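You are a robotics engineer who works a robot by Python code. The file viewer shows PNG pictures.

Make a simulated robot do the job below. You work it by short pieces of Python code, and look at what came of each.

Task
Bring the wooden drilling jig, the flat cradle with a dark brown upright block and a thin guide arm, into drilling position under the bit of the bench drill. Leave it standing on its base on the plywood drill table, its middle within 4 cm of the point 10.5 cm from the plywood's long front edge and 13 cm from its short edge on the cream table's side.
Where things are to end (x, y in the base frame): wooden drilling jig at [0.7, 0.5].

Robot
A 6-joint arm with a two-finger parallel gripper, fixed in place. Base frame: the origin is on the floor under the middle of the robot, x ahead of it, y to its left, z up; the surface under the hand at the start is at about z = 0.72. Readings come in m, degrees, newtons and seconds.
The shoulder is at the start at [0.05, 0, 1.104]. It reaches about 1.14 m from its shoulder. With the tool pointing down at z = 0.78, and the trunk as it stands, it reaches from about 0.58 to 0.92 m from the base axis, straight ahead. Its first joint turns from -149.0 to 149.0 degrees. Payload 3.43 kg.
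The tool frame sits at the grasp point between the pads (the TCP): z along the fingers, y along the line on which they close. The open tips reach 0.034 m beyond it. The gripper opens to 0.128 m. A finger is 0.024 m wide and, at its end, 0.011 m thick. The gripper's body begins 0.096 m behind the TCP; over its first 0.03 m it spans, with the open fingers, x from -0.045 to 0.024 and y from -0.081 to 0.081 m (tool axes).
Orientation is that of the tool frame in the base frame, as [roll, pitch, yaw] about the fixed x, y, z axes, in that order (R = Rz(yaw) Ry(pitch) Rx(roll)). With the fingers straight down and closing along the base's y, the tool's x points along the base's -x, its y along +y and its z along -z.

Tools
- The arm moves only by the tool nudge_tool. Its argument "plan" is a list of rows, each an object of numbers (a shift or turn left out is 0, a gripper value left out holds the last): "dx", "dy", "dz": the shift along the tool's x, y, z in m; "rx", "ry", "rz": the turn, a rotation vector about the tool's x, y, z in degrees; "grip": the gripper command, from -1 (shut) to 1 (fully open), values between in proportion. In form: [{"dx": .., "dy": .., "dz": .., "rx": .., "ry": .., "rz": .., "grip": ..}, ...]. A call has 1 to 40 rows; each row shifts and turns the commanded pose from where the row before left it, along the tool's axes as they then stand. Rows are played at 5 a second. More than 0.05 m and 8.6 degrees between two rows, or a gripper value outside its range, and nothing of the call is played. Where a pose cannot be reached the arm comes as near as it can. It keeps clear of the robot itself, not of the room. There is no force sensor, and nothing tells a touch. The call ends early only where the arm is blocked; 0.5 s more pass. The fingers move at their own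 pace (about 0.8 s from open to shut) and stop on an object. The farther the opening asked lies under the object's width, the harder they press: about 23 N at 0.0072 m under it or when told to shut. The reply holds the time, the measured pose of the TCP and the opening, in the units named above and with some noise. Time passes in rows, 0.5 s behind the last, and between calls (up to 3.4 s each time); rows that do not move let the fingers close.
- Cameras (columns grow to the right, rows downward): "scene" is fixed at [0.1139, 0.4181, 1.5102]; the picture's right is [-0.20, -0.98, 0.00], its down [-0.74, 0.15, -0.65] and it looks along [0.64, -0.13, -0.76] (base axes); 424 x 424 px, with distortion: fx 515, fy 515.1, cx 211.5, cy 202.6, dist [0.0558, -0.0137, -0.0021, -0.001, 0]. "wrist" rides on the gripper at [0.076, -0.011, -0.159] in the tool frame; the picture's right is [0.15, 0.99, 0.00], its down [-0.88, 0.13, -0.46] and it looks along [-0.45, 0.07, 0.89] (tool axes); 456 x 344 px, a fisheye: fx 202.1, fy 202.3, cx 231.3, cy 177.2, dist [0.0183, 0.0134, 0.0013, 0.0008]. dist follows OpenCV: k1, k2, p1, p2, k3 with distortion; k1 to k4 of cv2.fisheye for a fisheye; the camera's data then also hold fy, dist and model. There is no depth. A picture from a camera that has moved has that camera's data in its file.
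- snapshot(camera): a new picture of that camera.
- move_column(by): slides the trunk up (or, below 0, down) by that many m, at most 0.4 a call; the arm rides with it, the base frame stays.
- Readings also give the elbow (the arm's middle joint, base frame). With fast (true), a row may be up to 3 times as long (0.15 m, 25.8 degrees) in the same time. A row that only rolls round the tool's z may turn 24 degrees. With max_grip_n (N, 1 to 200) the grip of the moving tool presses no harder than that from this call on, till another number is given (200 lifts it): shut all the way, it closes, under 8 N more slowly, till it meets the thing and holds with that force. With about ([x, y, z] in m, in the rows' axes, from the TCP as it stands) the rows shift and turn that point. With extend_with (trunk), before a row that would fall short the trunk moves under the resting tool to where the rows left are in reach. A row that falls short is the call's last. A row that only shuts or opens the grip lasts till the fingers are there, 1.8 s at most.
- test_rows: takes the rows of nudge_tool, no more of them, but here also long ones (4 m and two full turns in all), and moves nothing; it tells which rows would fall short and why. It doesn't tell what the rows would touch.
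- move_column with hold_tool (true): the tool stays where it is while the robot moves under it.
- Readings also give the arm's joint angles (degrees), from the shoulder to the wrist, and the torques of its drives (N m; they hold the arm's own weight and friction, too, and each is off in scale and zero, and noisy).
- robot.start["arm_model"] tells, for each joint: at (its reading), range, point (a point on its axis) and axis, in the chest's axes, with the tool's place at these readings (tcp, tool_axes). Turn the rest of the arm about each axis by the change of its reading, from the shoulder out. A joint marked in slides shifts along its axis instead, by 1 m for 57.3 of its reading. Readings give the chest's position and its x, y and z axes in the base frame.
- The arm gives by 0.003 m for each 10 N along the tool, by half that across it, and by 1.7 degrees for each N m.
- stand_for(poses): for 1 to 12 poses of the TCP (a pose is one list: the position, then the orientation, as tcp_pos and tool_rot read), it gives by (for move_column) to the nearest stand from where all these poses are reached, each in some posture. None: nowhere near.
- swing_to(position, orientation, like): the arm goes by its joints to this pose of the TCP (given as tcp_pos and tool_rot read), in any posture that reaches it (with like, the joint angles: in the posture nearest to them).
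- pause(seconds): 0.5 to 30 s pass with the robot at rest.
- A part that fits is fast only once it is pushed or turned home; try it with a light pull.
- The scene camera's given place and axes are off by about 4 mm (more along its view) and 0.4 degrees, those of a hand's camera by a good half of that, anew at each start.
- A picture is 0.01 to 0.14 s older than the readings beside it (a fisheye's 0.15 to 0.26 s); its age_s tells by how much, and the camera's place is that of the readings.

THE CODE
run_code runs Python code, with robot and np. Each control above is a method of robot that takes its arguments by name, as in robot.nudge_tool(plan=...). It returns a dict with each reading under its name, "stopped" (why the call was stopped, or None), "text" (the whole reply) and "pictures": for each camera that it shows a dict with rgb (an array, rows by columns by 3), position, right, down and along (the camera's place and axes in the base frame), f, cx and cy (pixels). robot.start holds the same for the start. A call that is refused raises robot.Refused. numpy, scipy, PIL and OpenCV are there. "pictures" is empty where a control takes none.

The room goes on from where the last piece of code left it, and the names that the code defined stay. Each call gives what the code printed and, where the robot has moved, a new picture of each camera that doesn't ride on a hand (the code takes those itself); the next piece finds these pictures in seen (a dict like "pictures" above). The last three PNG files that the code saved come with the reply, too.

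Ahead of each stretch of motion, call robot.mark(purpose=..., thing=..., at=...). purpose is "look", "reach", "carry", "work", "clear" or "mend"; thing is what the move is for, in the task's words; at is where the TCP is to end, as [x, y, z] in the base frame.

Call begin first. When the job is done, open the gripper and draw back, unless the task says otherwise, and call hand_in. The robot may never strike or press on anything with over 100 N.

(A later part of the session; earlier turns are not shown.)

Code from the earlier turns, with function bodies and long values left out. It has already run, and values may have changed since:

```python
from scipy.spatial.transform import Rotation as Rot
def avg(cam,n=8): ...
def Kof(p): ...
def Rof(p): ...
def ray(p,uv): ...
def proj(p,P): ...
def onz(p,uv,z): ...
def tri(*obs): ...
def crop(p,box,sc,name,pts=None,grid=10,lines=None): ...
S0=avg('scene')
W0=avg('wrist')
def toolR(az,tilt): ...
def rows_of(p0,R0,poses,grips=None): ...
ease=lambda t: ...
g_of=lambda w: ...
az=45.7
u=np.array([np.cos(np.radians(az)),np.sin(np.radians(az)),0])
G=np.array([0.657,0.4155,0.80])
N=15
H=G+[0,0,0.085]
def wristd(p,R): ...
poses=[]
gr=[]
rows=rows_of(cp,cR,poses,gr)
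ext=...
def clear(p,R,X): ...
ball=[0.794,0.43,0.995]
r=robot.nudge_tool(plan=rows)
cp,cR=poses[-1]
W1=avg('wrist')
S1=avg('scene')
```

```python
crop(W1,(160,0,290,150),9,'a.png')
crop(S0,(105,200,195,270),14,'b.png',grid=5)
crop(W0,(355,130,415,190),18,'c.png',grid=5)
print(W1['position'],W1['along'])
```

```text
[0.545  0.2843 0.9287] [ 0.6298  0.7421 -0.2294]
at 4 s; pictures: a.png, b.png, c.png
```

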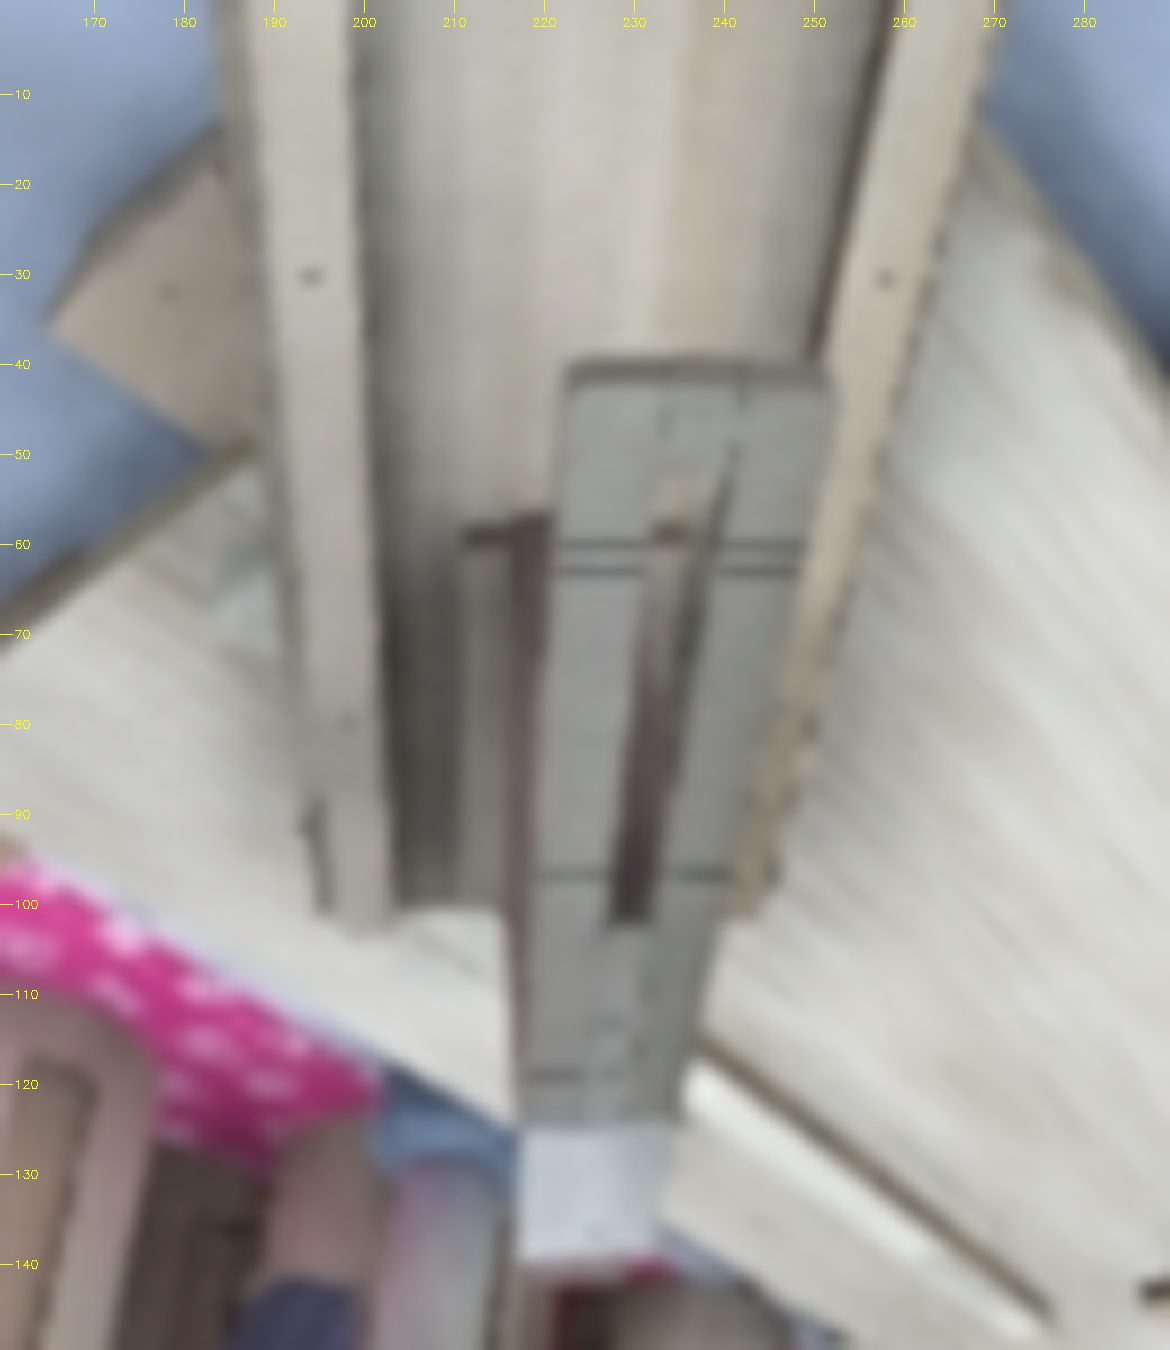

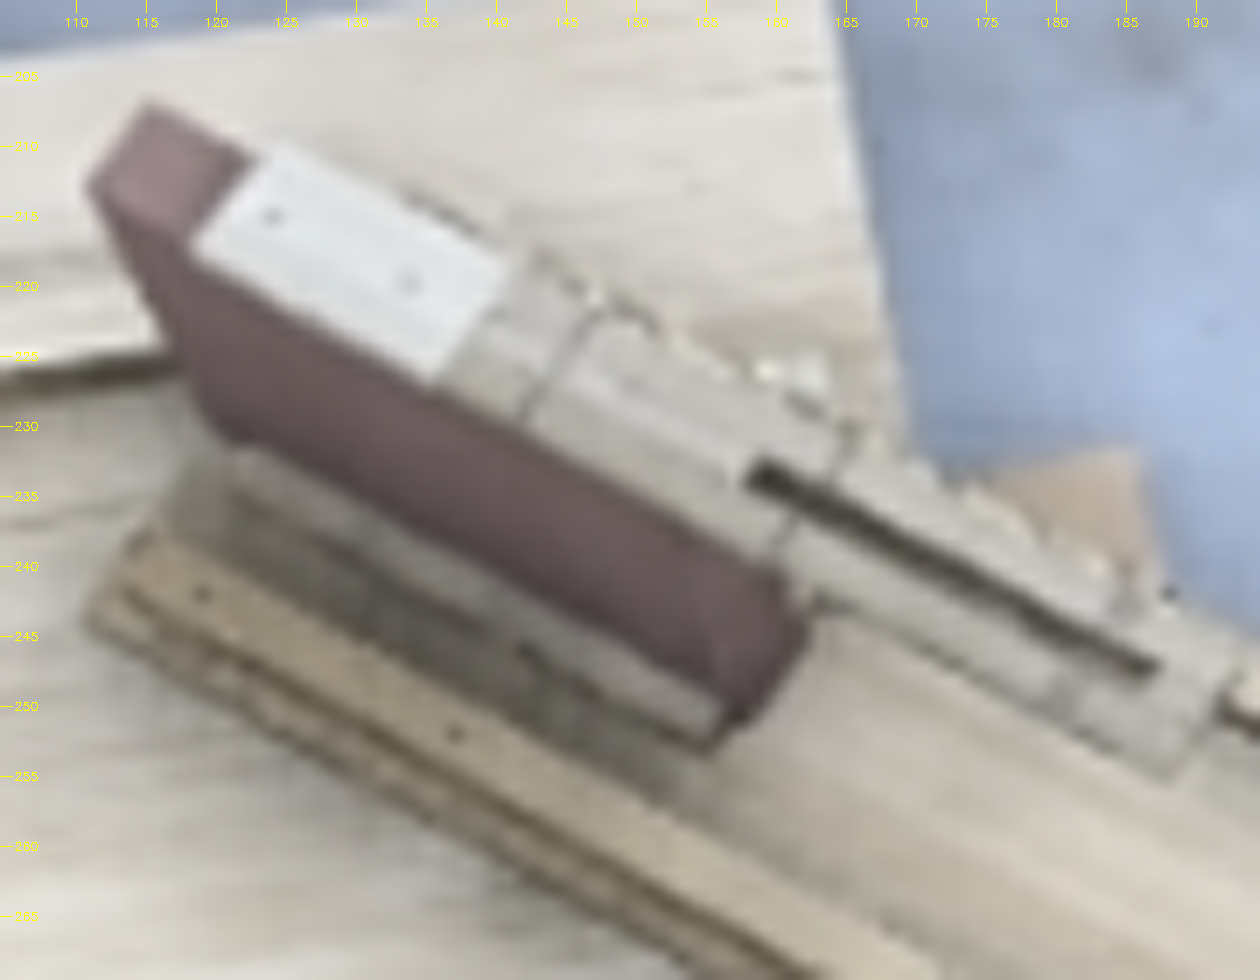

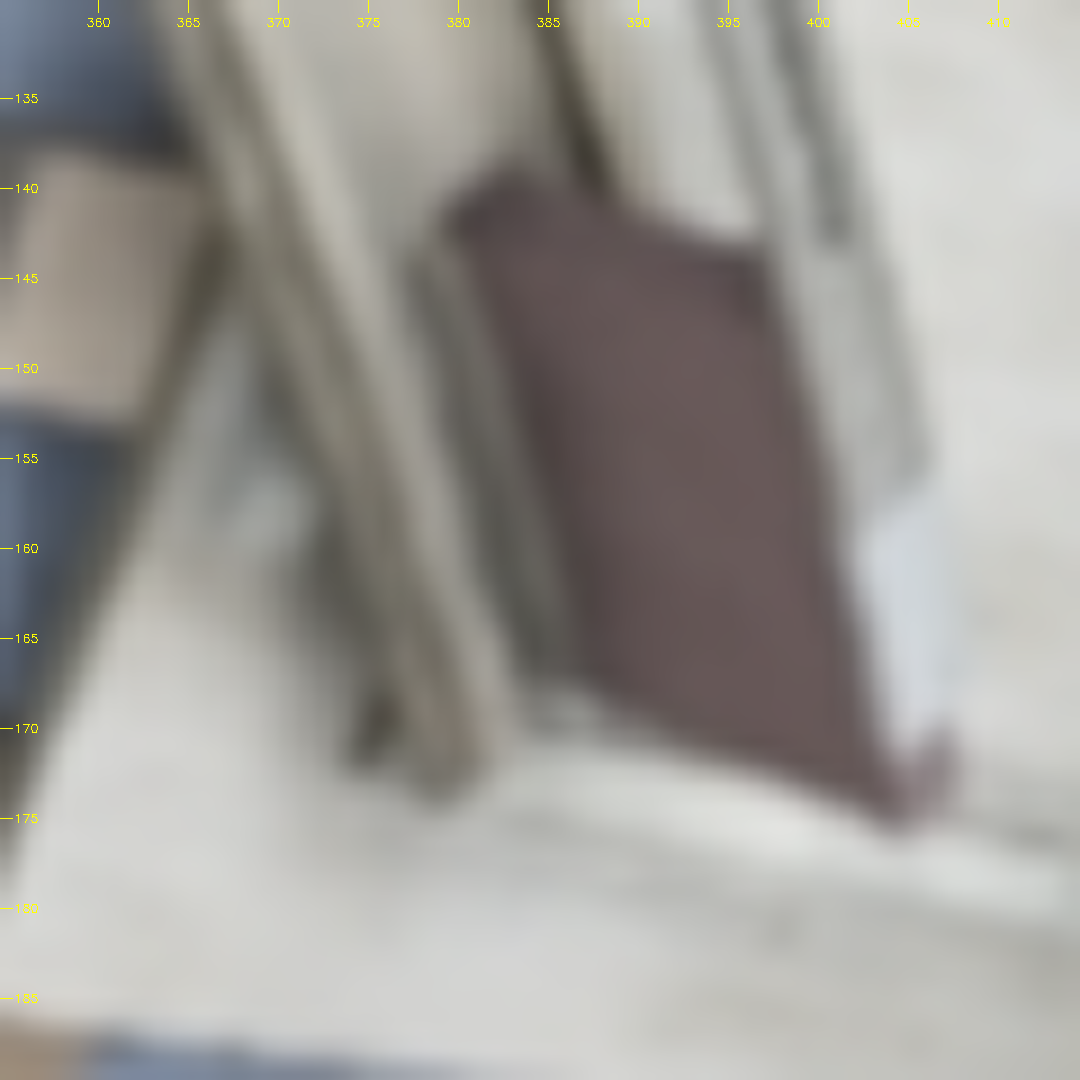

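```python
from scipy.optimize import least_squares
views={'S':S0,'W0':W0,'W1':W1}
obs={
'slot far':{'S':(158.2,233.2),'W1':(229.3,102.3),'W0':(401,143.3)},
'tip front':{'S':(188.5,254),'W1':(252,42),'W0':(396,115.8)},
'tip back':{'S':(193.5,246.5),'W1':(222.5,42)},
'wp near front':{'S':(135.3,226.5),'W1':(235.3,124.5),'W0':(406.3,156.3)},
'wp near back':{'S':(141,218.7),'W1':(217.5,124.7),'W0':(402.3,158.7)},
'wp far front':{'S':(118.3,217),'W1':(233,139),'W0':(407.5,169)},
'wp far back':{'S':(124,209.5),'W1':(217.3,139.7)},
'nail mid':{'S':(170,270),'W1':(257.8,30.5)},
'nail 2':{'S':(137,252),'W1':(248.3,80)},
'ply BR':{'S':(163,195.7),'W0':(352,185.5),'W1':(144,85.5)},
'bolt':{'S':(132.5,292.7),'W1':(304,55.3)},
'tag':{'S':(5.5,315.5),'W0':(438,135),'W1':(341,130.5)},
'stop':{'S':(186,231.5),'W0':(352.3,151),'W1':(164.5,36)},
'pink':{'S':(204.7,184.5),'W1':(92,55.5)},
'ply FL':{'W0':(449,144.5),'W1':(343.5,149.5)},
'fence L':{'S':(10.3,239.5),'W1':(276.5,146.5),'W0':(423,179)},
'near front':{'S':(211.5,300.5),'W0':(370,84.7)},
'near back':{'S':(233.3,265.8),'W0':(351,101.3)},
'far back':{'W1':(194.5,101),'W0':(378.5,174)},
'far front':{'W1':(246,98),'S':(110.5,243.5)},
'blk far back':{'S':(115.3,206.7),'W0':(404.5,175.5)},
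'blk far front':{'S':(110.5,212.7),'W0':(407.7,172.5)},
'bit':{'S':(67.5,218.7),'W0':(427,175.3)},
'ball':{'S':(119.6,97),'W0':(427,251.3)},
'olive':{'S':(287.5,174.3),'W0':(250.7,179)},
'packet':{'S':(261,165),'W0':(266,195)},
}
def adj(p,x):
    q=dict(p);R=Rof(p);R2=R@Rot.from_rotvec(x[3:6],degrees=True).as_matrix()
    q['position']=p['position']+R@x[:3];q['right'],q['down'],q['along']=R2.T;return q
def BA(views,obs,sig=0.6):
    names=list(obs);X0=np.array([tri(*[(views[v],uv) for v,uv in obs[n].items()])[0] for n in names])
    wv=[v for v in views if v[0]=='W']
    def cams(x):
        c={v:adj(views[v],x[:6]) for v in views if v[0]=='S'}
        for i,v in enumerate(wv): c[v]=adj(views[v],x[6:12]+x[12+6*i:18+6*i])
        return c
    nc=12+6*len(wv)
    pri=np.r_[[.003,.003,.005],[.3]*3,[.0018]*3,[.2]*3,np.tile([.0005]*3+[.08]*3,len(wv))]
    def res(x):
        c=cams(x);X=x[nc:].reshape(-1,3);r=[x[:nc]/pri]
        for v in views:
            idx=[i for i,n in enumerate(names) if v in obs[n]]
            if idx: r.append(((proj(c[v],X[idx])-np.array([obs[names[i]][v] for i in idx]))/sig).ravel())
        return np.concatenate(r)
    s=least_squares(res,np.r_[np.zeros(nc),X0.ravel()],loss='soft_l1',x_scale=np.r_[pri,np.full(X0.size,.002)])
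    c=cams(s.x);X=dict(zip(names,s.x[nc:].reshape(-1,3)))
    print('cam corr',s.x[:12].round(4))
    for n in names: print(n,X[n].round(4),{v:(proj(c[v],X[n])[0]-uv).round(1).tolist() for v,uv in obs[n].items()})
    return c,X,s.x
C,X,xs=BA(views,obs)
```

```text
cam corr [ 0.0021 -0.0017  0.0037  0.3451  0.4476 -0.467   0.0015  0.0017  0.0011
 -0.1527 -0.0774  0.3107]
slot far [0.6447 0.3914 0.832 ] {'S': [0.0, -0.3], 'W1': [0.2, 0.1], 'W0': [-0.8, -0.2]}
tip front [0.5934 0.3492 0.8308] {'S': [0.1, 0.3], 'W1': [-0.1, 0.4], 'W0': [-1.1, -0.8]}
tip back [0.607  0.339  0.8318] {'S': [-0.1, -0.2], 'W1': [0.0, -0.1]}
wp near front [0.6668 0.4274 0.8306] {'S': [-0.2, -0.2], 'W1': [-0.1, 0.1], 'W0': [-0.3, -1.0]}
wp near back [0.6789 0.415  0.8337] {'S': [0.6, -0.1], 'W1': [0.7, 0.1], 'W0': [-0.6, 1.1]}
wp far front [0.6921 0.4538 0.831 ] {'S': [-0.4, 0.0], 'W1': [-0.9, -0.1], 'W0': [1.0, -1.8]}
wp far back [0.7047 0.442  0.8343] {'S': [0.1, -0.3], 'W1': [0.2, -0.1]}
nail mid [0.6118 0.3799 0.7679] {'S': [-0.1, -0.1], 'W1': [0.0, -0.1]}
nail 2 [0.6578 0.431  0.7711] {'S': [-0.0, -0.2], 'W1': [0.1, -0.1]}
ply BR [0.7951 0.3663 0.7562] {'S': [0.5, -0.8], 'W0': [0.1, 0.2], 'W1': [0.7, -0.2]}
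bolt [0.5941 0.4477 0.7441] {'S': [0.0, 0.0], 'W1': [-0.0, 0.0]}
tag [0.593  0.6542 0.742 ] {'S': [0.0, -0.1], 'W0': [-0.5, 0.5], 'W1': [0.6, 0.0]}
stop [0.7082 0.3374 0.743 ] {'S': [-0.4, -0.2], 'W0': [0.4, 0.0], 'W1': [-0.1, -0.4]}
pink [0.836  0.2768 0.7247] {'S': [-0.3, 0.2], 'W1': [-0.2, -0.0]}
ply FL [0.6023 0.7261 0.7523] {'W0': [0.3, -0.1], 'W1': [-0.2, -0.1]}
fence L [0.7359 0.6498 0.7584] {'S': [0.0, 0.6], 'W1': [-0.4, 0.3], 'W0': [0.0, 0.1]}
near front [0.5454 0.3207 0.7584] {'S': [-0.0, -0.0], 'W0': [-0.0, -0.1]}
near back [0.5961 0.2724 0.7727] {'S': [0.1, 0.1], 'W0': [0.0, 0.1]}
far back [0.7444 0.4253 0.7728] {'W1': [-0.1, -0.2], 'W0': [0.5, 0.2]}
far front [0.6949 0.4761 0.756 ] {'W1': [-0.3, 0.2], 'S': [0.0, 0.6]}
blk far back [0.7164 0.4562 0.8296] {'S': [0.2, 0.4], 'W0': [0.2, 0.7]}
blk far front [0.707  0.4655 0.8271] {'S': [0.1, 0.2], 'W0': [0.1, 0.3]}
bit [0.6984 0.5356 0.8377] {'S': [0.0, 0.0], 'W0': [0.0, 0.0]}
ball [0.7942 0.4214 0.9997] {'S': [0.0, 0.1], 'W0': [0.0, 0.1]}
olive [0.8252 0.101  0.7322] {'S': [0.1, 0.1], 'W0': [0.1, 0.2]}
packet [0.865  0.1481 0.7303] {'S': [-0.1, -0.1], 'W0': [-0.0, -0.1]}
at 4 s; pictures: none, as the robot has not moved
```

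```python
def pose_of(r): return np.array(r['tcp_pos']),Rot.from_euler('xyz',r['tool_rot'],degrees=True)
p1,R1=pose_of(r)
def fingerlines(p,R,w):
    L=[]
    for s in(-1,1):
        L.append(p+R.apply([[.012,s*w/2,-.06],[.012,s*w/2,.034],[-.012,s*w/2,.034],[-.012,s*w/2,-.06]]))
        L.append(p+R.apply([[.012,s*w/2,.034],[.012,s*(w/2+.011),.034],[-.012,s*(w/2+.011),.034],[-.012,s*w/2,.034]]))
    return L
def dense(L,n=8): return np.vstack([np.linspace(L[i],L[i+1],n) for i in range(len(L)-1)])
FL=fingerlines(p1,R1,0.0601)
crop(W1,(160,120,310,230),8,'a.png',lines=[proj(C['W1'],dense(l)) for l in FL])
crop(S1,(100,160,200,260),10,'b.png',lines=[proj(C['S'],dense(l)) for l in FL])
crop(S0,(310,40,424,150),9,'c.png',lines=[proj(C['S'],dense(l)) for l in fingerlines(*pose_of(robot.start),0.1277)])
for k,o in {'glint':{'S':(161.5,226),'W0':(369,158),'W1':(185,66)},'fence R end':{'W0':(375,170),'W1':(194,91)}}.items(): print(k,tri(*[(C[v],uv) for v,uv in o.items()]))
```

```text
glint (array([0.7125, 0.3797, 0.7616]), [[0.8, 0.7], [-0.4, 0.3], [0.9, 1.5]])
fence R end (array([0.7391, 0.4168, 0.7622]), [[0.2, 0.2], [-0.1, -0.5]])
at 4 s; pictures: a.png, b.png, c.png
```

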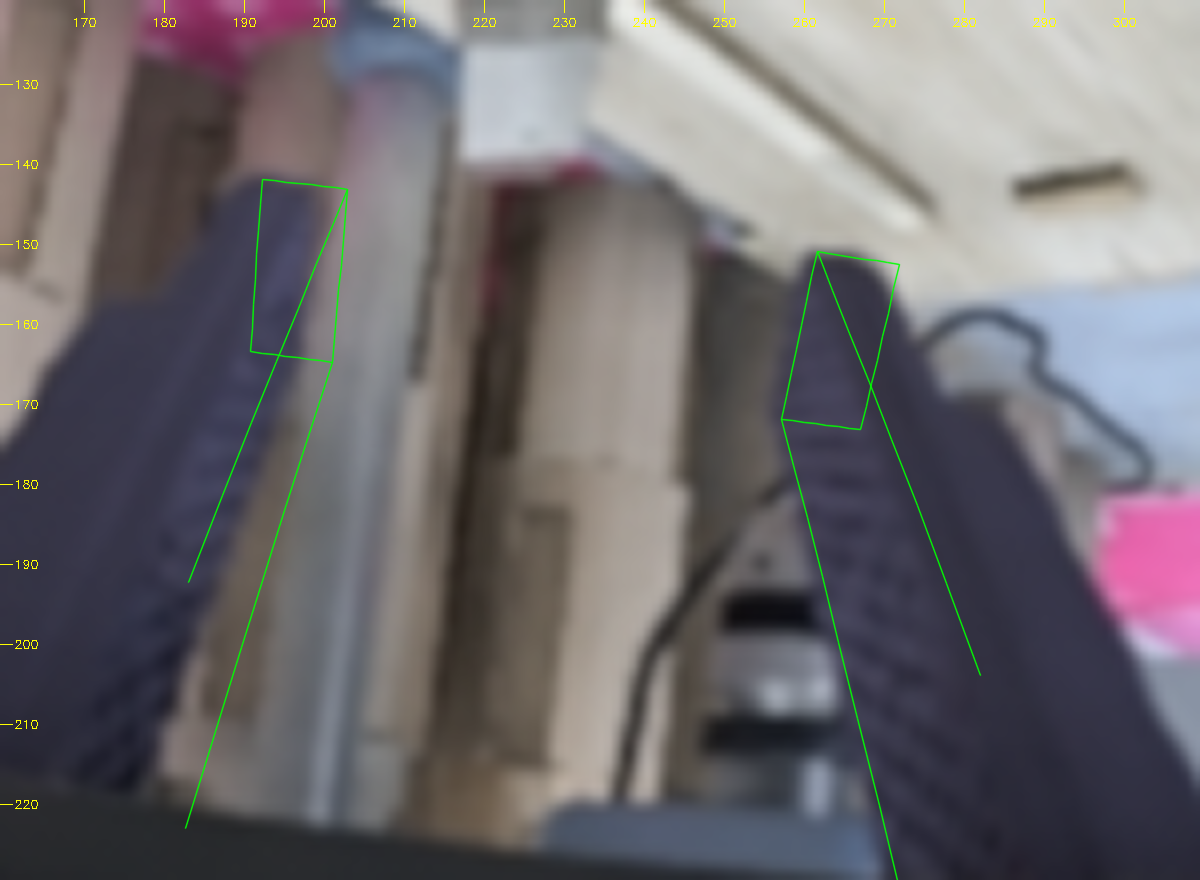

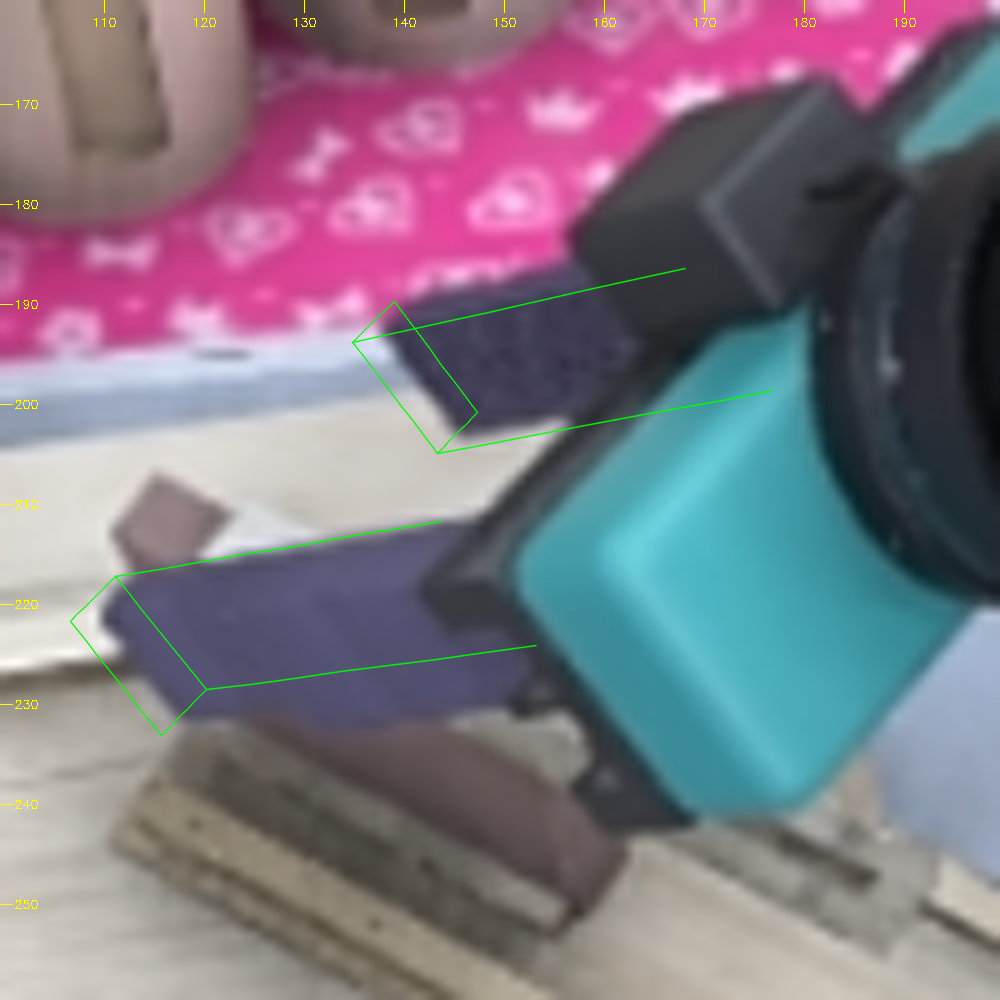

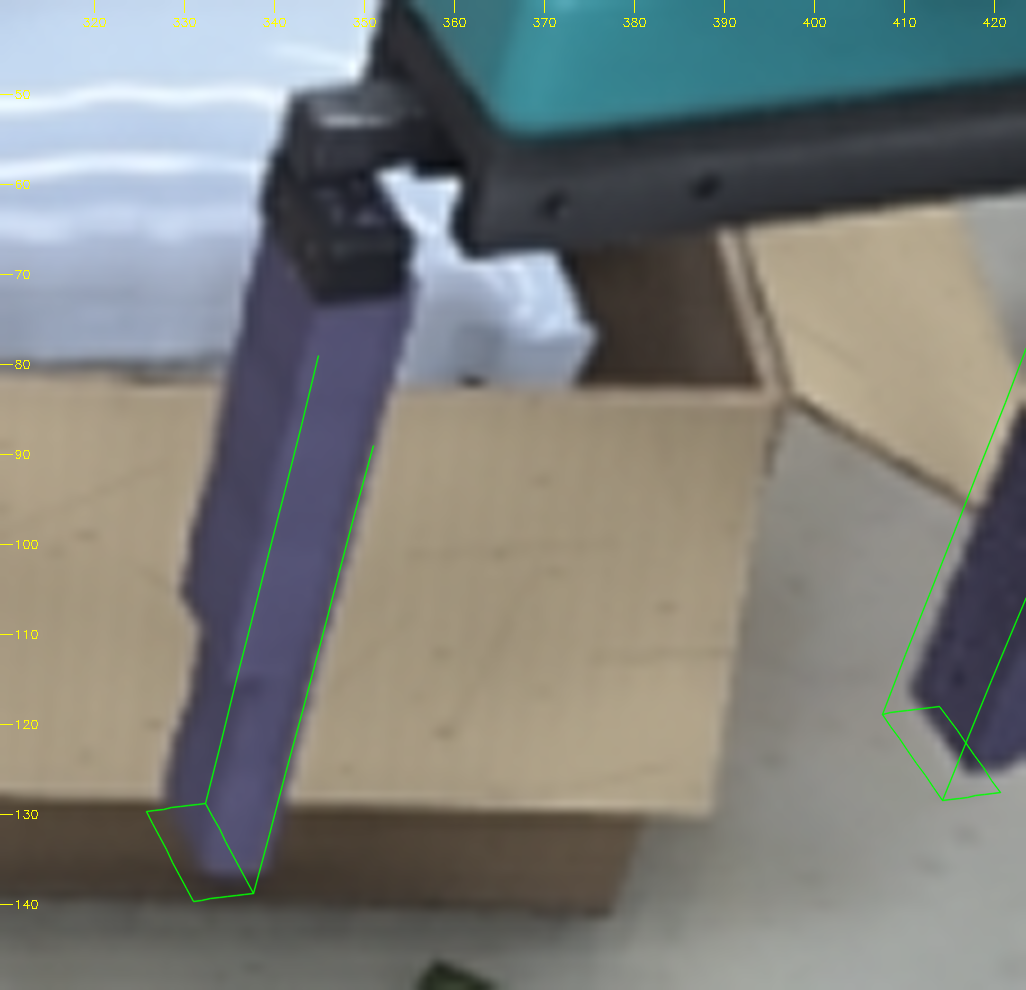

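```python
p0_,R0_=pose_of(robot.start)
# known tool points: (view, tool pose, tool point (x,y), pixel, sigma)
known=[('W1',(p1,R1),(.012,-.0305),(199,143),1.0),('W1',(p1,R1),(.012,.0305),(260,151.5),1.0),
('S',(p1,R1),(-.012,-.0305),(138,192.7),1.),('S',(p1,R1),(.012,-.0305),(145.5,203.5),1.),('S',(p1,R1),(-.012,.0305),(113,217.5),1.),('S',(p1,R1),(-.012,.041),(109.7,222),1.),('S',(p1,R1),(.012,.041),(118,231.5),1.),
('S',(p0_,R0_),(.012,.075),(332.5,137),1.),('S',(p0_,R0_),(.012,.064),(339.5,136.3),1.),('S',(p0_,R0_),(-.012,.075),(327.7,128.5),1.),('S',(p0_,R0_),(-.012,-.064),(410.5,116.5),1.),('S',(p0_,R0_),(.012,-.064),(417,125.3),1.),
('W0',(p0_,R0_),(.012,-.0643),(166,139),1.),('W0',(p0_,R0_),(.012,.0643),(292,156.5),1.)]
def BA(views,obs,known,sig=0.6,verbose=True):
    names=list(obs);X0=np.array([tri(*[(views[v],uv) for v,uv in obs[n].items()])[0] for n in names])
    wv=[v for v in views if v[0]=='W']
    def cams(x):
        c={v:adj(views[v],x[:6]) for v in views if v[0]=='S'}
        for i,v in enumerate(wv): c[v]=adj(views[v],x[6:12]+x[13+6*i:19+6*i])
        return c
    nc=13+6*len(wv)
    pri=np.r_[[.004,.004,.006],[.4]*3,[.002]*3,[.25]*3,.0015,np.tile([.0006]*3+[.1]*3,len(wv))]
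    def kres(c,x): return [ (proj(c[v],P[0]+P[1].apply([*xy,.034+x[12]]))[0]-uv)/sg for v,P,xy,uv,sg in known]
    def res(x):
        c=cams(x);X=x[nc:].reshape(-1,3);r=[x[:nc]/pri]+kres(c,x)
        for v in views:
            idx=[i for i,n in enumerate(names) if v in obs[n]]
            if idx: r.append(((proj(c[v],X[idx])-np.array([obs[names[i]][v] for i in idx]))/sig).ravel())
        return np.concatenate(r)
    s=least_squares(res,np.r_[np.zeros(nc),X0.ravel()],loss='soft_l1',x_scale=np.r_[pri,np.full(X0.size,.002)])
    c=cams(s.x);X=dict(zip(names,s.x[nc:].reshape(-1,3)))
    print('cam corr',s.x[:13].round(4)); print(np.round(kres(c,s.x),1).tolist())
    if verbose:
      for n in names: print(n,X[n].round(4),{v:(proj(c[v],X[n])[0]-uv).round(1).tolist() for v,uv in obs[n].items()})
    return c,X,s.x
C,X,xs=BA(views,obs,known)
bc=[X[k] for k in('near front','near back','far back','far front')]
ax=(bc[2]+bc[3]-bc[0]-bc[1])/2; lat=(bc[0]+bc[3]-bc[1]-bc[2])/2; mid=np.mean(bc,0)
print('len',np.linalg.norm(ax),'wid',np.linalg.norm(lat),'az',np.degrees(np.arctan2(ax[1],ax[0])),'pitch',np.degrees(np.arcsin(ax[2]/np.linalg.norm(ax))),'roll',np.degrees(np.arcsin(lat[2]/np.linalg.norm(lat))),mid)
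e1=ax/np.linalg.norm(ax); h=np.cross([0,0,1],e1);h/=np.linalg.norm(h)
for k,P in {'tip':(X['tip front']+X['tip back'])/2,'slot':X['slot far'],'wpn':(X['wp near front']+X['wp near back'])/2,'wpf':(X['wp far front']+X['wp far back'])/2,'blk':(X['blk far front']+X['blk far back'])/2}.items():
    d=P-mid;print(k,round(d@e1,4),round(d@h,4),round(d[2],4),np.degrees(np.arctan2(d@h,d[2])).round(1))
```

```text
cam corr [ 0.0026 -0.0017  0.0041  0.2427  0.2201 -0.3717  0.0032  0.001   0.003
 -0.2193  0.049   0.3683 -0.0019]
[[0.6, 0.6], [0.3, 0.1], [-0.7, -0.1], [0.3, 0.2], [0.3, -1.1], [-0.7, -1.3], [0.2, 0.6], [0.4, 0.5], [0.2, 0.3], [0.0, -1.0], [-0.4, -0.1], [-0.2, 0.7], [-0.0, 0.0], [-0.6, -0.9]]
slot far [0.6444 0.3946 0.8308] {'S': [0.0, -0.3], 'W1': [0.2, 0.1], 'W0': [-0.6, -0.2]}
tip front [0.5931 0.3523 0.8295] {'S': [0.1, 0.3], 'W1': [-0.1, 0.4], 'W0': [-1.0, -0.8]}
tip back [0.6067 0.3421 0.8305] {'S': [-0.1, -0.3], 'W1': [0.1, -0.1]}
wp near front [0.6665 0.4307 0.8295] {'S': [-0.2, -0.1], 'W1': [-0.1, 0.1], 'W0': [-0.2, -1.1]}
wp near back [0.6786 0.4182 0.8326] {'S': [0.5, -0.1], 'W1': [0.6, 0.1], 'W0': [-0.5, 1.0]}
wp far front [0.6917 0.4571 0.83  ] {'S': [-0.4, 0.0], 'W1': [-1.0, -0.1], 'W0': [1.1, -1.9]}
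wp far back [0.7042 0.4452 0.8333] {'S': [0.1, -0.3], 'W1': [0.1, -0.1]}
nail mid [0.6115 0.3832 0.7664] {'S': [-0.1, -0.1], 'W1': [0.0, -0.1]}
nail 2 [0.6574 0.4344 0.7699] {'S': [-0.0, -0.1], 'W1': [0.1, -0.1]}
ply BR [0.7952 0.3699 0.7546] {'S': [0.5, -0.9], 'W0': [0.1, 0.2], 'W1': [0.7, -0.3]}
bolt [0.5935 0.4512 0.7429] {'S': [0.0, 0.1], 'W1': [-0.0, 0.1]}
tag [0.5925 0.6579 0.7413] {'S': [0.0, -0.0], 'W0': [-0.4, 0.5], 'W1': [0.4, 0.1]}
stop [0.7083 0.3408 0.7412] {'S': [-0.4, -0.3], 'W0': [0.4, 0.0], 'W1': [-0.1, -0.4]}
pink [0.8352 0.2806 0.7236] {'S': [-0.2, 0.1], 'W1': [-0.2, -0.0]}
ply FL [0.6017 0.7324 0.7507] {'W0': [0.4, -0.1], 'W1': [-0.2, -0.1]}
fence L [0.7356 0.6537 0.7575] {'S': [0.0, 0.7], 'W1': [-0.6, 0.3], 'W0': [0.1, 0.1]}
near front [0.5452 0.3239 0.7566] {'S': [-0.0, -0.0], 'W0': [-0.0, -0.0]}
near back [0.596  0.2756 0.7707] {'S': [0.1, 0.1], 'W0': [0.1, 0.1]}
far back [0.7444 0.429  0.7713] {'W1': [-0.1, -0.2], 'W0': [0.5, 0.2]}
far front [0.6945 0.4797 0.7549] {'W1': [-0.3, 0.3], 'S': [0.0, 0.6]}
blk far back [0.7163 0.4595 0.8283] {'S': [0.2, 0.4], 'W0': [0.2, 0.7]}
blk far front [0.7069 0.4688 0.8258] {'S': [0.1, 0.2], 'W0': [0.1, 0.3]}
bit [0.6982 0.5389 0.8368] {'S': [0.0, 0.0], 'W0': [0.0, 0.0]}
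ball [0.794  0.424  0.9986] {'S': [0.0, 0.1], 'W0': [0.0, 0.1]}
olive [0.8262 0.1043 0.7286] {'S': [0.1, 0.1], 'W0': [0.1, 0.2]}
packet [0.8659 0.1516 0.7269] {'S': [-0.1, -0.1], 'W0': [-0.1, -0.2]}
len 0.21460729018502517 wid 0.07218865505627999 az 46.07314899198915 pitch -0.14268908899452387 roll -12.205216197189854 [0.64503372 0.37706915 0.76336544]
tip -0.053 0.0118 0.0666 10.0
slot 0.012 0.0126 0.0675 10.6
wpn 0.053 0.0131 0.0677 10.9
wpf 0.0899 0.0133 0.0683 11.0
blk 0.1088 0.0125 0.0637 11.1
at 4 s; pictures: none, as the robot has not moved
```

```python
def symfit(a,b):
    f=lambda v:np.r_[proj(C['S'],p1+R1.apply([v[0],v[1]+v[3],v[2]]))[0]-a,proj(C['S'],p1+R1.apply([v[0],-v[1]+v[3],v[2]]))[0]-b,v[3]*1e4]
    s=least_squares(f,[-.05,.015,-.13,0]);return s.x.round(4),s.fun.round(1)
print('housing back top',symfit((170,180),(181.5,167.5)));print('housing front top',symfit((156.5,183.5),(167,171.5)))
hub=tri((C['S'],(89,154)),(C['W0'],(447,208)))[0];print('hub',hub,'chuck',tri((C['S'],(65,209)),(C['W0'],(435,181))))
ball=X['ball']
def jigR(az,roll): return Rot.from_euler('z',az,degrees=True)*Rot.from_euler('x',-roll,degrees=True)
TILT=51
J0=jigR(46.1,10.8); gj=np.array([0.031,0,0.042]); TJ=toolR(0,TILT)
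G=mid+J0.apply(gj); GR=J0*TJ
print('G',G,GR.as_euler('xyz',degrees=True), 'e3',J0.apply([0,0,1]))
Fp=np.array([0.698,0.50,0.756])+gj; Fp=np.array([0.698,0.50+gj[0],0.756+gj[2]+0.004]);FR=jigR(90,0)*TJ
for k,P in(('hub',hub),('ball',ball),('bit',X['bit'])): print(k,FR.inv().apply(P-Fp).round(3))
from scipy.spatial.transform import Slerp
sl=Slerp([0,1],Rot.concatenate([cR,GR]))
poses=[];N=8
for i in range(1,N+1):
    s=ease(i/N); a=min(1,s/0.45); a=a*a*(3-2*a)
    loc=J0.inv().apply(cp-G)
    poses.append((G+J0.apply([loc[0]*(1-s),loc[1]*(1-a),loc[2]*(1-s)]),sl(a)))
print(loc)
rows=rows_of(cp,cR,poses,[g_of(0.06+(0.046-0.06)*ease(i/N)) for i in range(1,N+1)])
for x in rows: print({k:round(v,4) for k,v in x.items()})
print(robot.test_rows(plan=rows)['text'])
```

```text
housing back top (array([-0.0435,  0.0138, -0.1347,  0.    ]), array([-0.2, -0.1,  0.2,  0.2,  0. ]))
housing front top (array([-0.0431,  0.0132, -0.1011,  0.    ]), array([-0.3, -0.3,  0.3,  0.3,  0. ]))
hub [0.7195 0.4826 0.9561] chuck (array([0.6973, 0.5379, 0.8654]), [[-0.5, -1.1], [-0.2, -0.7]])
G [0.66085843 0.40486332 0.8046215 ] [-163.13684386   49.76313472 -120.87125691] e3 [-0.13501781  0.12993055  0.98228725]
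hub [-0.089 -0.022 -0.135]
ball [-0.085 -0.096 -0.207]
bit [-0.032 -0.    -0.016]
[ 0.00498883 -0.00508562  0.08085776]
{'dx': 0.0025, 'dy': -0.0005, 'dz': 0.0018, 'rx': 0.1329, 'ry': -0.021, 'rz': -0.1739, 'grip': -0.0708}
{'dx': 0.0071, 'dy': -0.0005, 'dz': 0.0053, 'rx': 1.4997, 'ry': -0.2365, 'rz': -1.9626, 'grip': -0.0945}
{'dx': 0.0108, 'dy': 0.0007, 'dz': 0.0079, 'rx': 3.394, 'ry': -0.5352, 'rz': -4.4415, 'grip': -0.13}
{'dx': 0.0126, 'dy': 0.0005, 'dz': 0.0091, 'rx': 1.5354, 'ry': -0.2421, 'rz': -2.0093, 'grip': -0.1719}
{'dx': 0.0126, 'dy': 0.0, 'dz': 0.009, 'rx': 0.0, 'ry': 0.0, 'rz': 0.0, 'grip': -0.2137}
{'dx': 0.0107, 'dy': 0.0, 'dz': 0.0076, 'rx': 0.0, 'ry': 0.0, 'rz': 0.0, 'grip': -0.2492}
{'dx': 0.0072, 'dy': -0.0, 'dz': 0.0051, 'rx': 0.0, 'ry': 0.0, 'rz': 0.0, 'grip': -0.2729}
{'dx': 0.0025, 'dy': 0.0, 'dz': 0.0018, 'rx': 0.0, 'ry': 0.0, 'rz': 0.0, 'grip': -0.2812}
every row is in reach
at 4 s; pictures: scene
```

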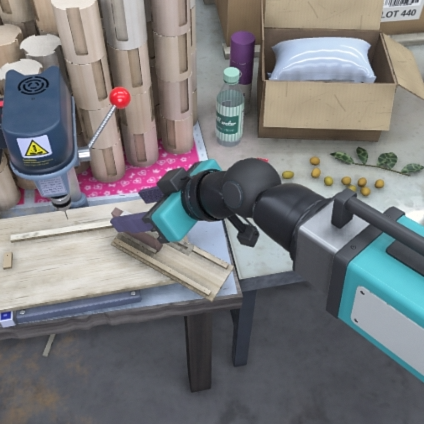

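```python
rows=rows_of(cp,cR,poses)
robot.mark(purpose='reach',thing='wooden drilling jig',at=[float(x) for x in G])
r=robot.nudge_tool(plan=rows);print(r['text'],r['stopped'])
cp,cR=poses[-1]
p2,R2=pose_of(r)
W2=avg('wrist');S2=avg('scene')
crop(W2,(0,0,456,344),3,'a.png',grid=20)
crop(W2,(150,60,330,250),7,'b.png')
crop(S2,(40,160,280,340),5,'c.png',grid=20)
```

```text
time: 5.5
tcp_pos: [0.6616, 0.405, 0.805]
tool_rot: [-163.4, 49.7, -121.1]
gripper_width: 0.0601
joint angles: [-32.1, 74.8, 0.0, 2.4, 10.7, -23.6, -26.8]
joint torques: [-0.8, 16.52, -0.32, -6.51, 0.11, 1.02, -0.02]
elbow: [0.4266, 0.2379, 0.985]
joints allow a turn about the tool's z of: [200.0, -140.0]
trunk travel left (down, up): [-0.579, 0.131]
chest position: [-0.0007, -0.0006, 1.1046]
chest axes: [[1.0, -0.0002, 0.0001], [0.0002, 1.0, 0.0], [-0.0001, 0.0, 1.0]] None
at 6 s; pictures: scene, a.png, b.png, c.png
```

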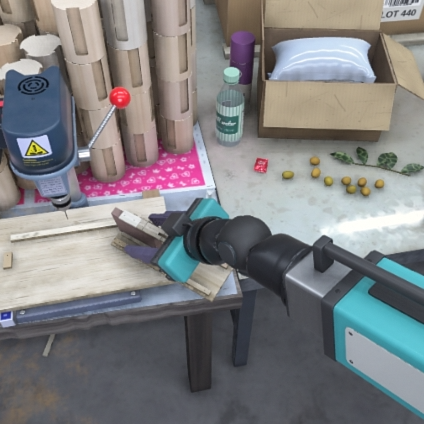

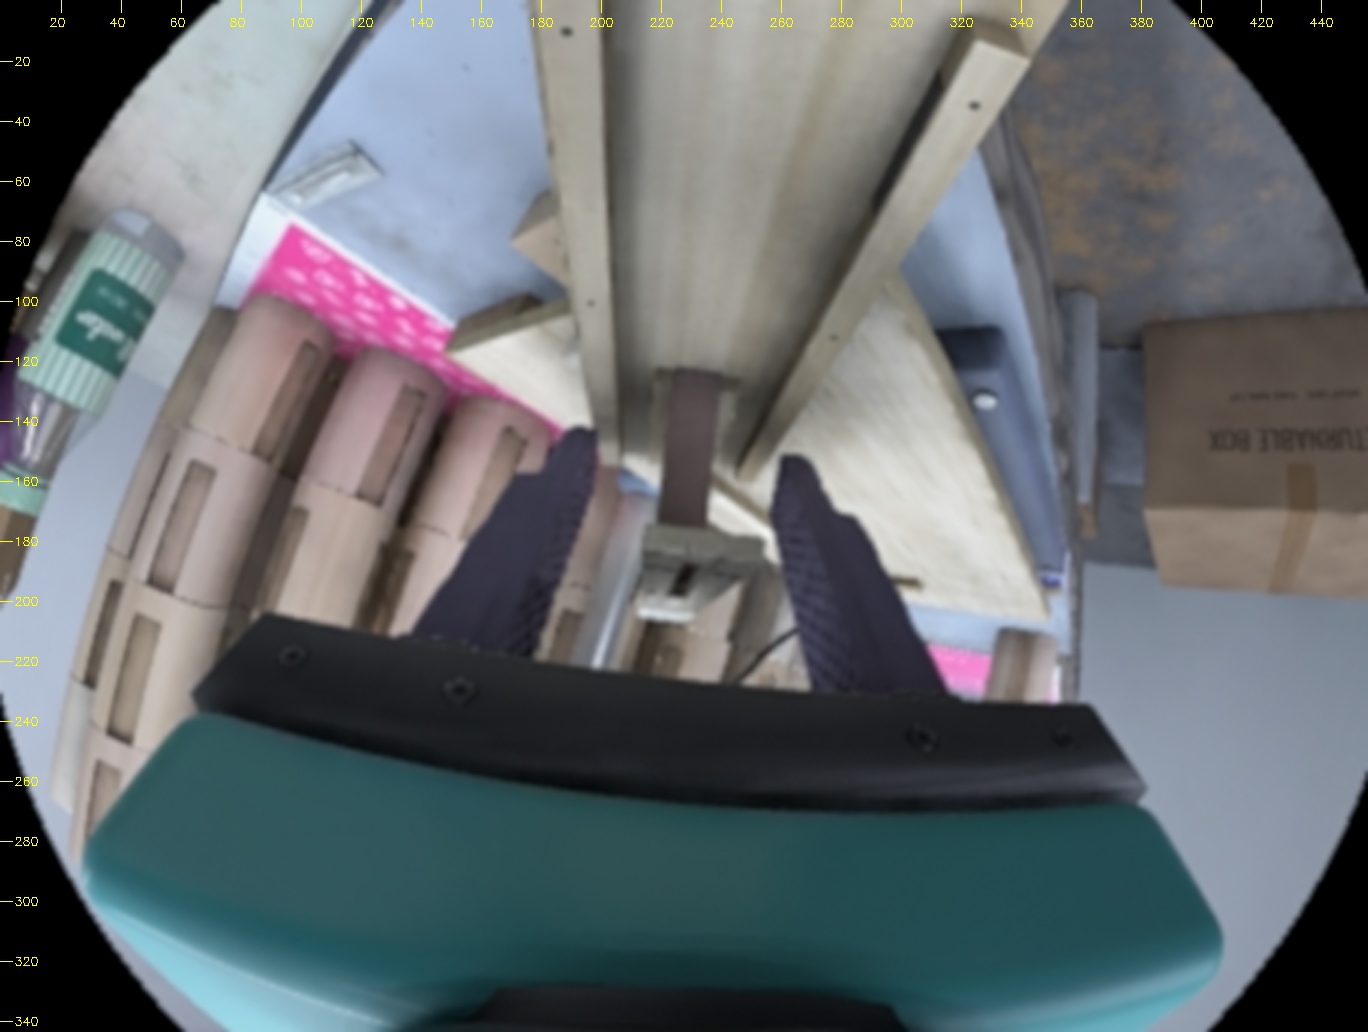

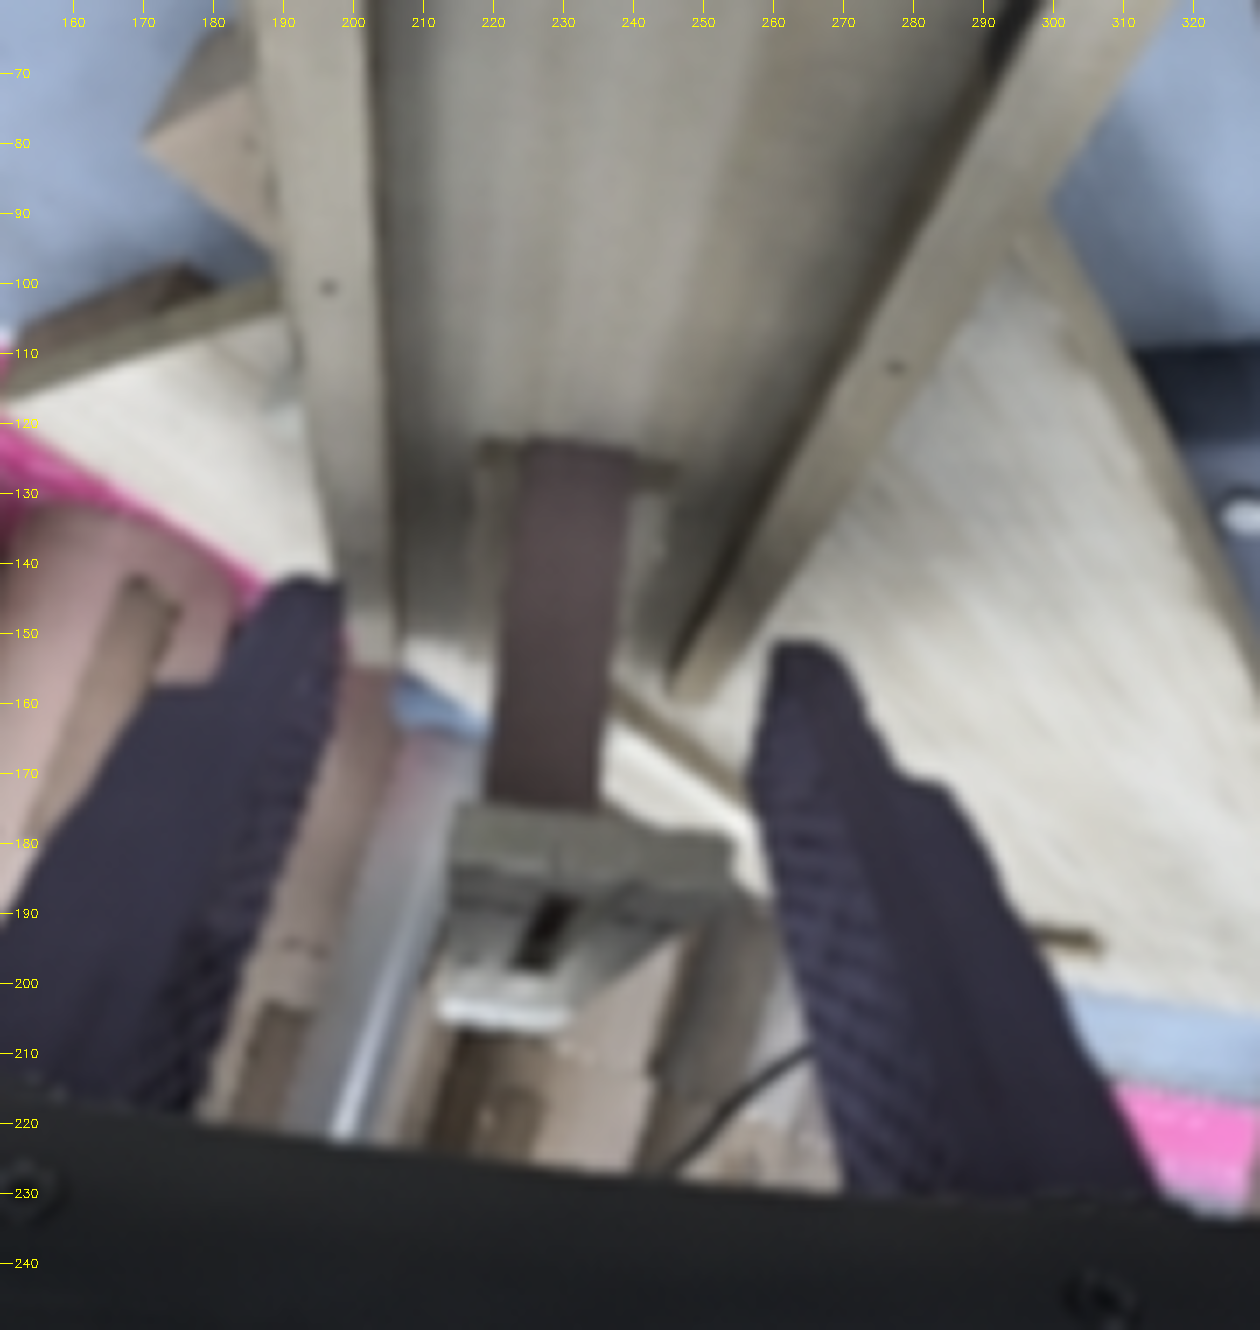

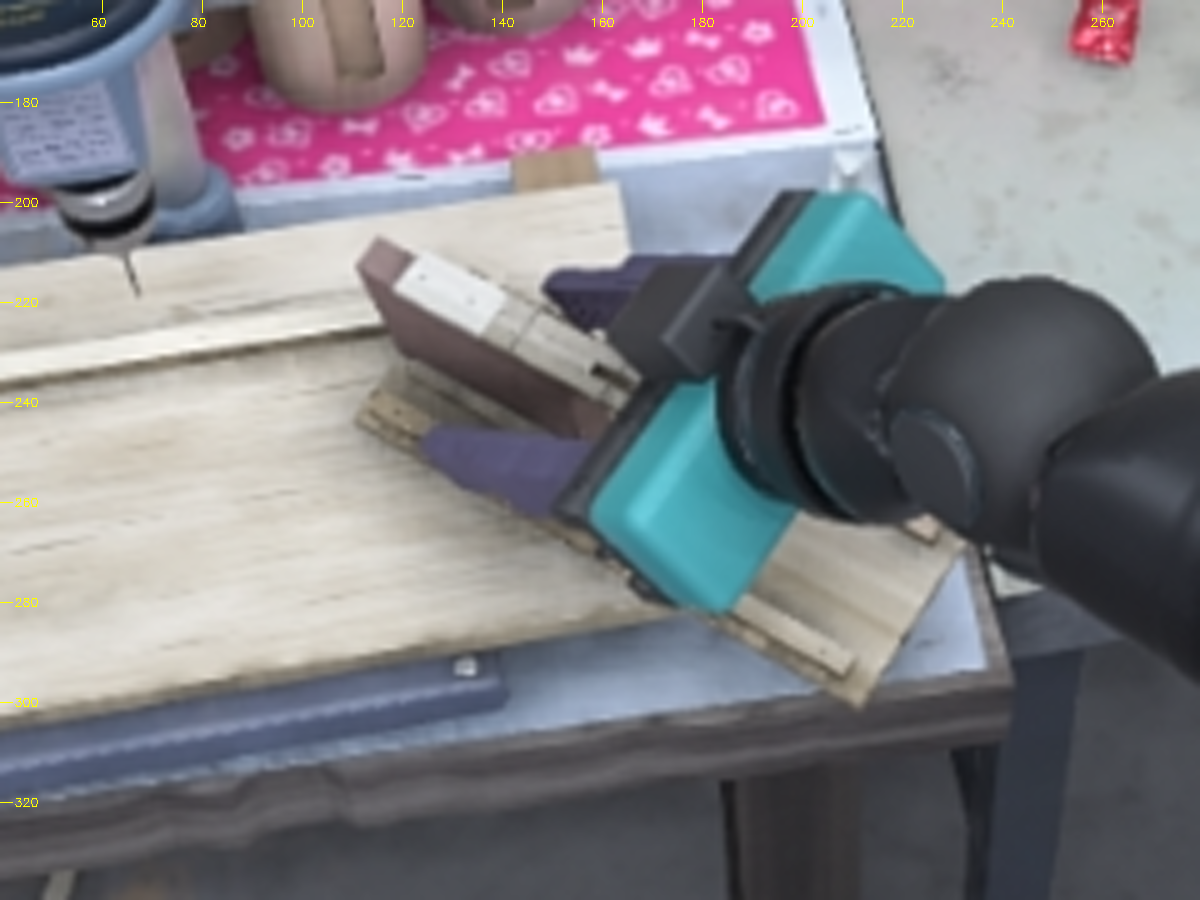

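```python
views['W2']=W2
for k,uv in {'nail mid':(277.5,112.2),'stop':(170,80.5),'ply BR':(149,117.5),'pink':(96.5,74),'bolt':(328,133),'tag':(350,193),'ply FL':(349,205.5),'tip front':(254.5,187),'tip back':(213.5,183),'slot far':(225,198),'wp far front':(230.5,206.5),'wp far back':(212,204.5)}.items(): obs[k]['W2']=uv
obs['bnail mid']={'W2':(196.5,100.6),'W1':(194,30.3)}
obs['fnail near']={'W2':(324,34.7),'S':(204,289.7)}
obs['bnail near']={'W2':(188.5,10),'S':(221.7,262.7)}
C,X,xs=BA(views,obs,known)
for k in('tip front','tip back','slot far','wp near front','wp near back','wp far front','wp far back','blk far front','blk far back','nail mid','bnail mid','fnail near','bnail near','nail 2','near front','near back','far front','far back'):
    print(k,(R2*TJ.inv()).inv().apply(X[k]-p2).round(4))
crop(W2,(220,130,370,230),8,'a.png')
```

```text
cam corr [ 0.003  -0.0017  0.004   0.2389  0.1812 -0.3342  0.0034  0.0011  0.0034
 -0.2279  0.0082  0.4202 -0.0016]
[[0.7, 0.8], [0.4, 0.3], [-0.7, -0.1], [0.3, 0.3], [0.4, -1.0], [-0.7, -1.2], [0.2, 0.7], [0.5, 0.5], [0.2, 0.3], [0.0, -1.0], [-0.4, -0.1], [-0.2, 0.7], [-0.0, -0.1], [-0.5, -1.1]]
slot far [0.6452 0.395  0.8299] {'S': [-0.1, -0.3], 'W1': [-0.1, -0.1], 'W0': [-0.6, -0.2], 'W2': [0.2, 0.1]}
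tip front [0.593  0.3528 0.829 ] {'S': [-0.0, 0.6], 'W1': [0.4, 0.3], 'W0': [-0.8, -1.1], 'W2': [-0.4, -0.1]}
tip back [0.6054 0.3411 0.8326] {'S': [0.7, -0.5], 'W1': [0.1, 0.1], 'W2': [0.1, -0.1]}
wp near front [0.667  0.431  0.8289] {'S': [-0.3, -0.1], 'W1': [-0.2, 0.1], 'W0': [-0.1, -1.2]}
wp near back [0.6791 0.4185 0.832 ] {'S': [0.5, -0.1], 'W1': [0.6, 0.1], 'W0': [-0.4, 1.0]}
wp far front [0.692  0.4583 0.829 ] {'S': [-0.9, 0.4], 'W1': [-0.3, -0.2], 'W0': [1.4, -2.1], 'W2': [-0.8, 0.0]}
wp far back [0.7055 0.4453 0.8326] {'S': [0.1, -0.5], 'W1': [-0.4, -0.2], 'W2': [1.0, 0.1]}
nail mid [0.6116 0.3834 0.7661] {'S': [-0.0, -0.0], 'W1': [0.0, -0.0], 'W2': [-0.0, -0.0]}
nail 2 [0.6578 0.4347 0.7693] {'S': [-0.0, -0.1], 'W1': [0.0, -0.0]}
ply BR [0.7978 0.3706 0.7506] {'S': [0.2, -0.4], 'W0': [-0.5, 0.2], 'W1': [1.1, -1.2], 'W2': [-0.1, 0.7]}
bolt [0.594  0.4516 0.7422] {'S': [0.0, 0.1], 'W1': [-0.2, 0.0], 'W2': [0.1, 0.1]}
tag [0.5936 0.6587 0.7404] {'S': [-0.0, -0.2], 'W0': [-0.4, 0.5], 'W1': [0.1, 0.0], 'W2': [0.4, -0.0]}
stop [0.7088 0.3413 0.7403] {'S': [-0.5, -0.2], 'W0': [0.5, -0.0], 'W1': [-0.0, -0.2], 'W2': [-0.2, -0.1]}
pink [0.8386 0.28   0.7203] {'S': [-0.1, -0.0], 'W1': [-0.2, -0.2], 'W2': [0.2, 0.1]}
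ply FL [0.6031 0.7408 0.7461] {'W0': [0.6, 0.0], 'W1': [-0.1, -0.5], 'W2': [-0.1, 0.1]}
fence L [0.7367 0.6545 0.7565] {'S': [0.0, 0.7], 'W1': [-0.6, 0.3], 'W0': [0.1, 0.1]}
near front [0.5457 0.3242 0.7558] {'S': [-0.1, -0.1], 'W0': [-0.0, -0.1]}
near back [0.5964 0.2758 0.77  ] {'S': [0.1, 0.1], 'W0': [0.0, 0.1]}
far back [0.7454 0.4296 0.7702] {'W1': [-0.1, -0.2], 'W0': [0.5, 0.2]}
far front [0.6951 0.48   0.7541] {'W1': [-0.3, 0.3], 'S': [0.0, 0.7]}
blk far back [0.7172 0.4598 0.8275] {'S': [0.2, 0.4], 'W0': [0.2, 0.7]}
blk far front [0.7078 0.4692 0.825 ] {'S': [0.1, 0.2], 'W0': [0.1, 0.2]}
bit [0.6992 0.5393 0.8359] {'S': [0.0, 0.0], 'W0': [0.0, 0.0]}
ball [0.7949 0.4241 0.998 ] {'S': [0.0, 0.1], 'W0': [0.0, 0.1]}
olive [0.8269 0.1042 0.7275] {'S': [0.1, 0.1], 'W0': [0.1, 0.2]}
packet [0.8669 0.1515 0.7258] {'S': [-0.1, -0.1], 'W0': [-0.0, -0.1]}
bnail mid [0.6519 0.3454 0.7764] {'W2': [0.2, 0.1], 'W1': [-0.2, -0.1]}
fnail near [0.5632 0.3335 0.7647] {'W2': [0.0, -0.0], 'S': [-0.1, -0.1]}
bnail near [0.6034 0.2948 0.7755] {'W2': [0.1, -0.0], 'S': [0.1, -0.2]}
tip front [-0.0852  0.0085  0.0259]
tip back [-0.0851 -0.0088  0.0262]
slot far [-0.0187  0.0002  0.0254]
wp near front [0.0224 0.0095 0.0262]
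wp near back [ 0.0218 -0.0082  0.026 ]
wp far front [0.0594 0.0104 0.0265]
wp far back [ 0.0594 -0.0087  0.0265]
blk far front [0.0782 0.0073 0.0219]
blk far back [ 0.078  -0.0062  0.0219]
nail mid [-0.0502  0.0279 -0.0344]
bnail mid [-0.0496 -0.0285 -0.0345]
fnail near [-0.1196  0.0284 -0.0359]
bnail near [-0.1197 -0.0285 -0.0356]
nail 2 [ 0.0188  0.0296 -0.0307]
near front [-0.1385  0.036  -0.0435]
near back [-0.1382 -0.0354 -0.0426]
far front [ 0.0774  0.0368 -0.0447]
far back [ 0.0759 -0.0362 -0.0421]
at 6 s; pictures: a.png
```

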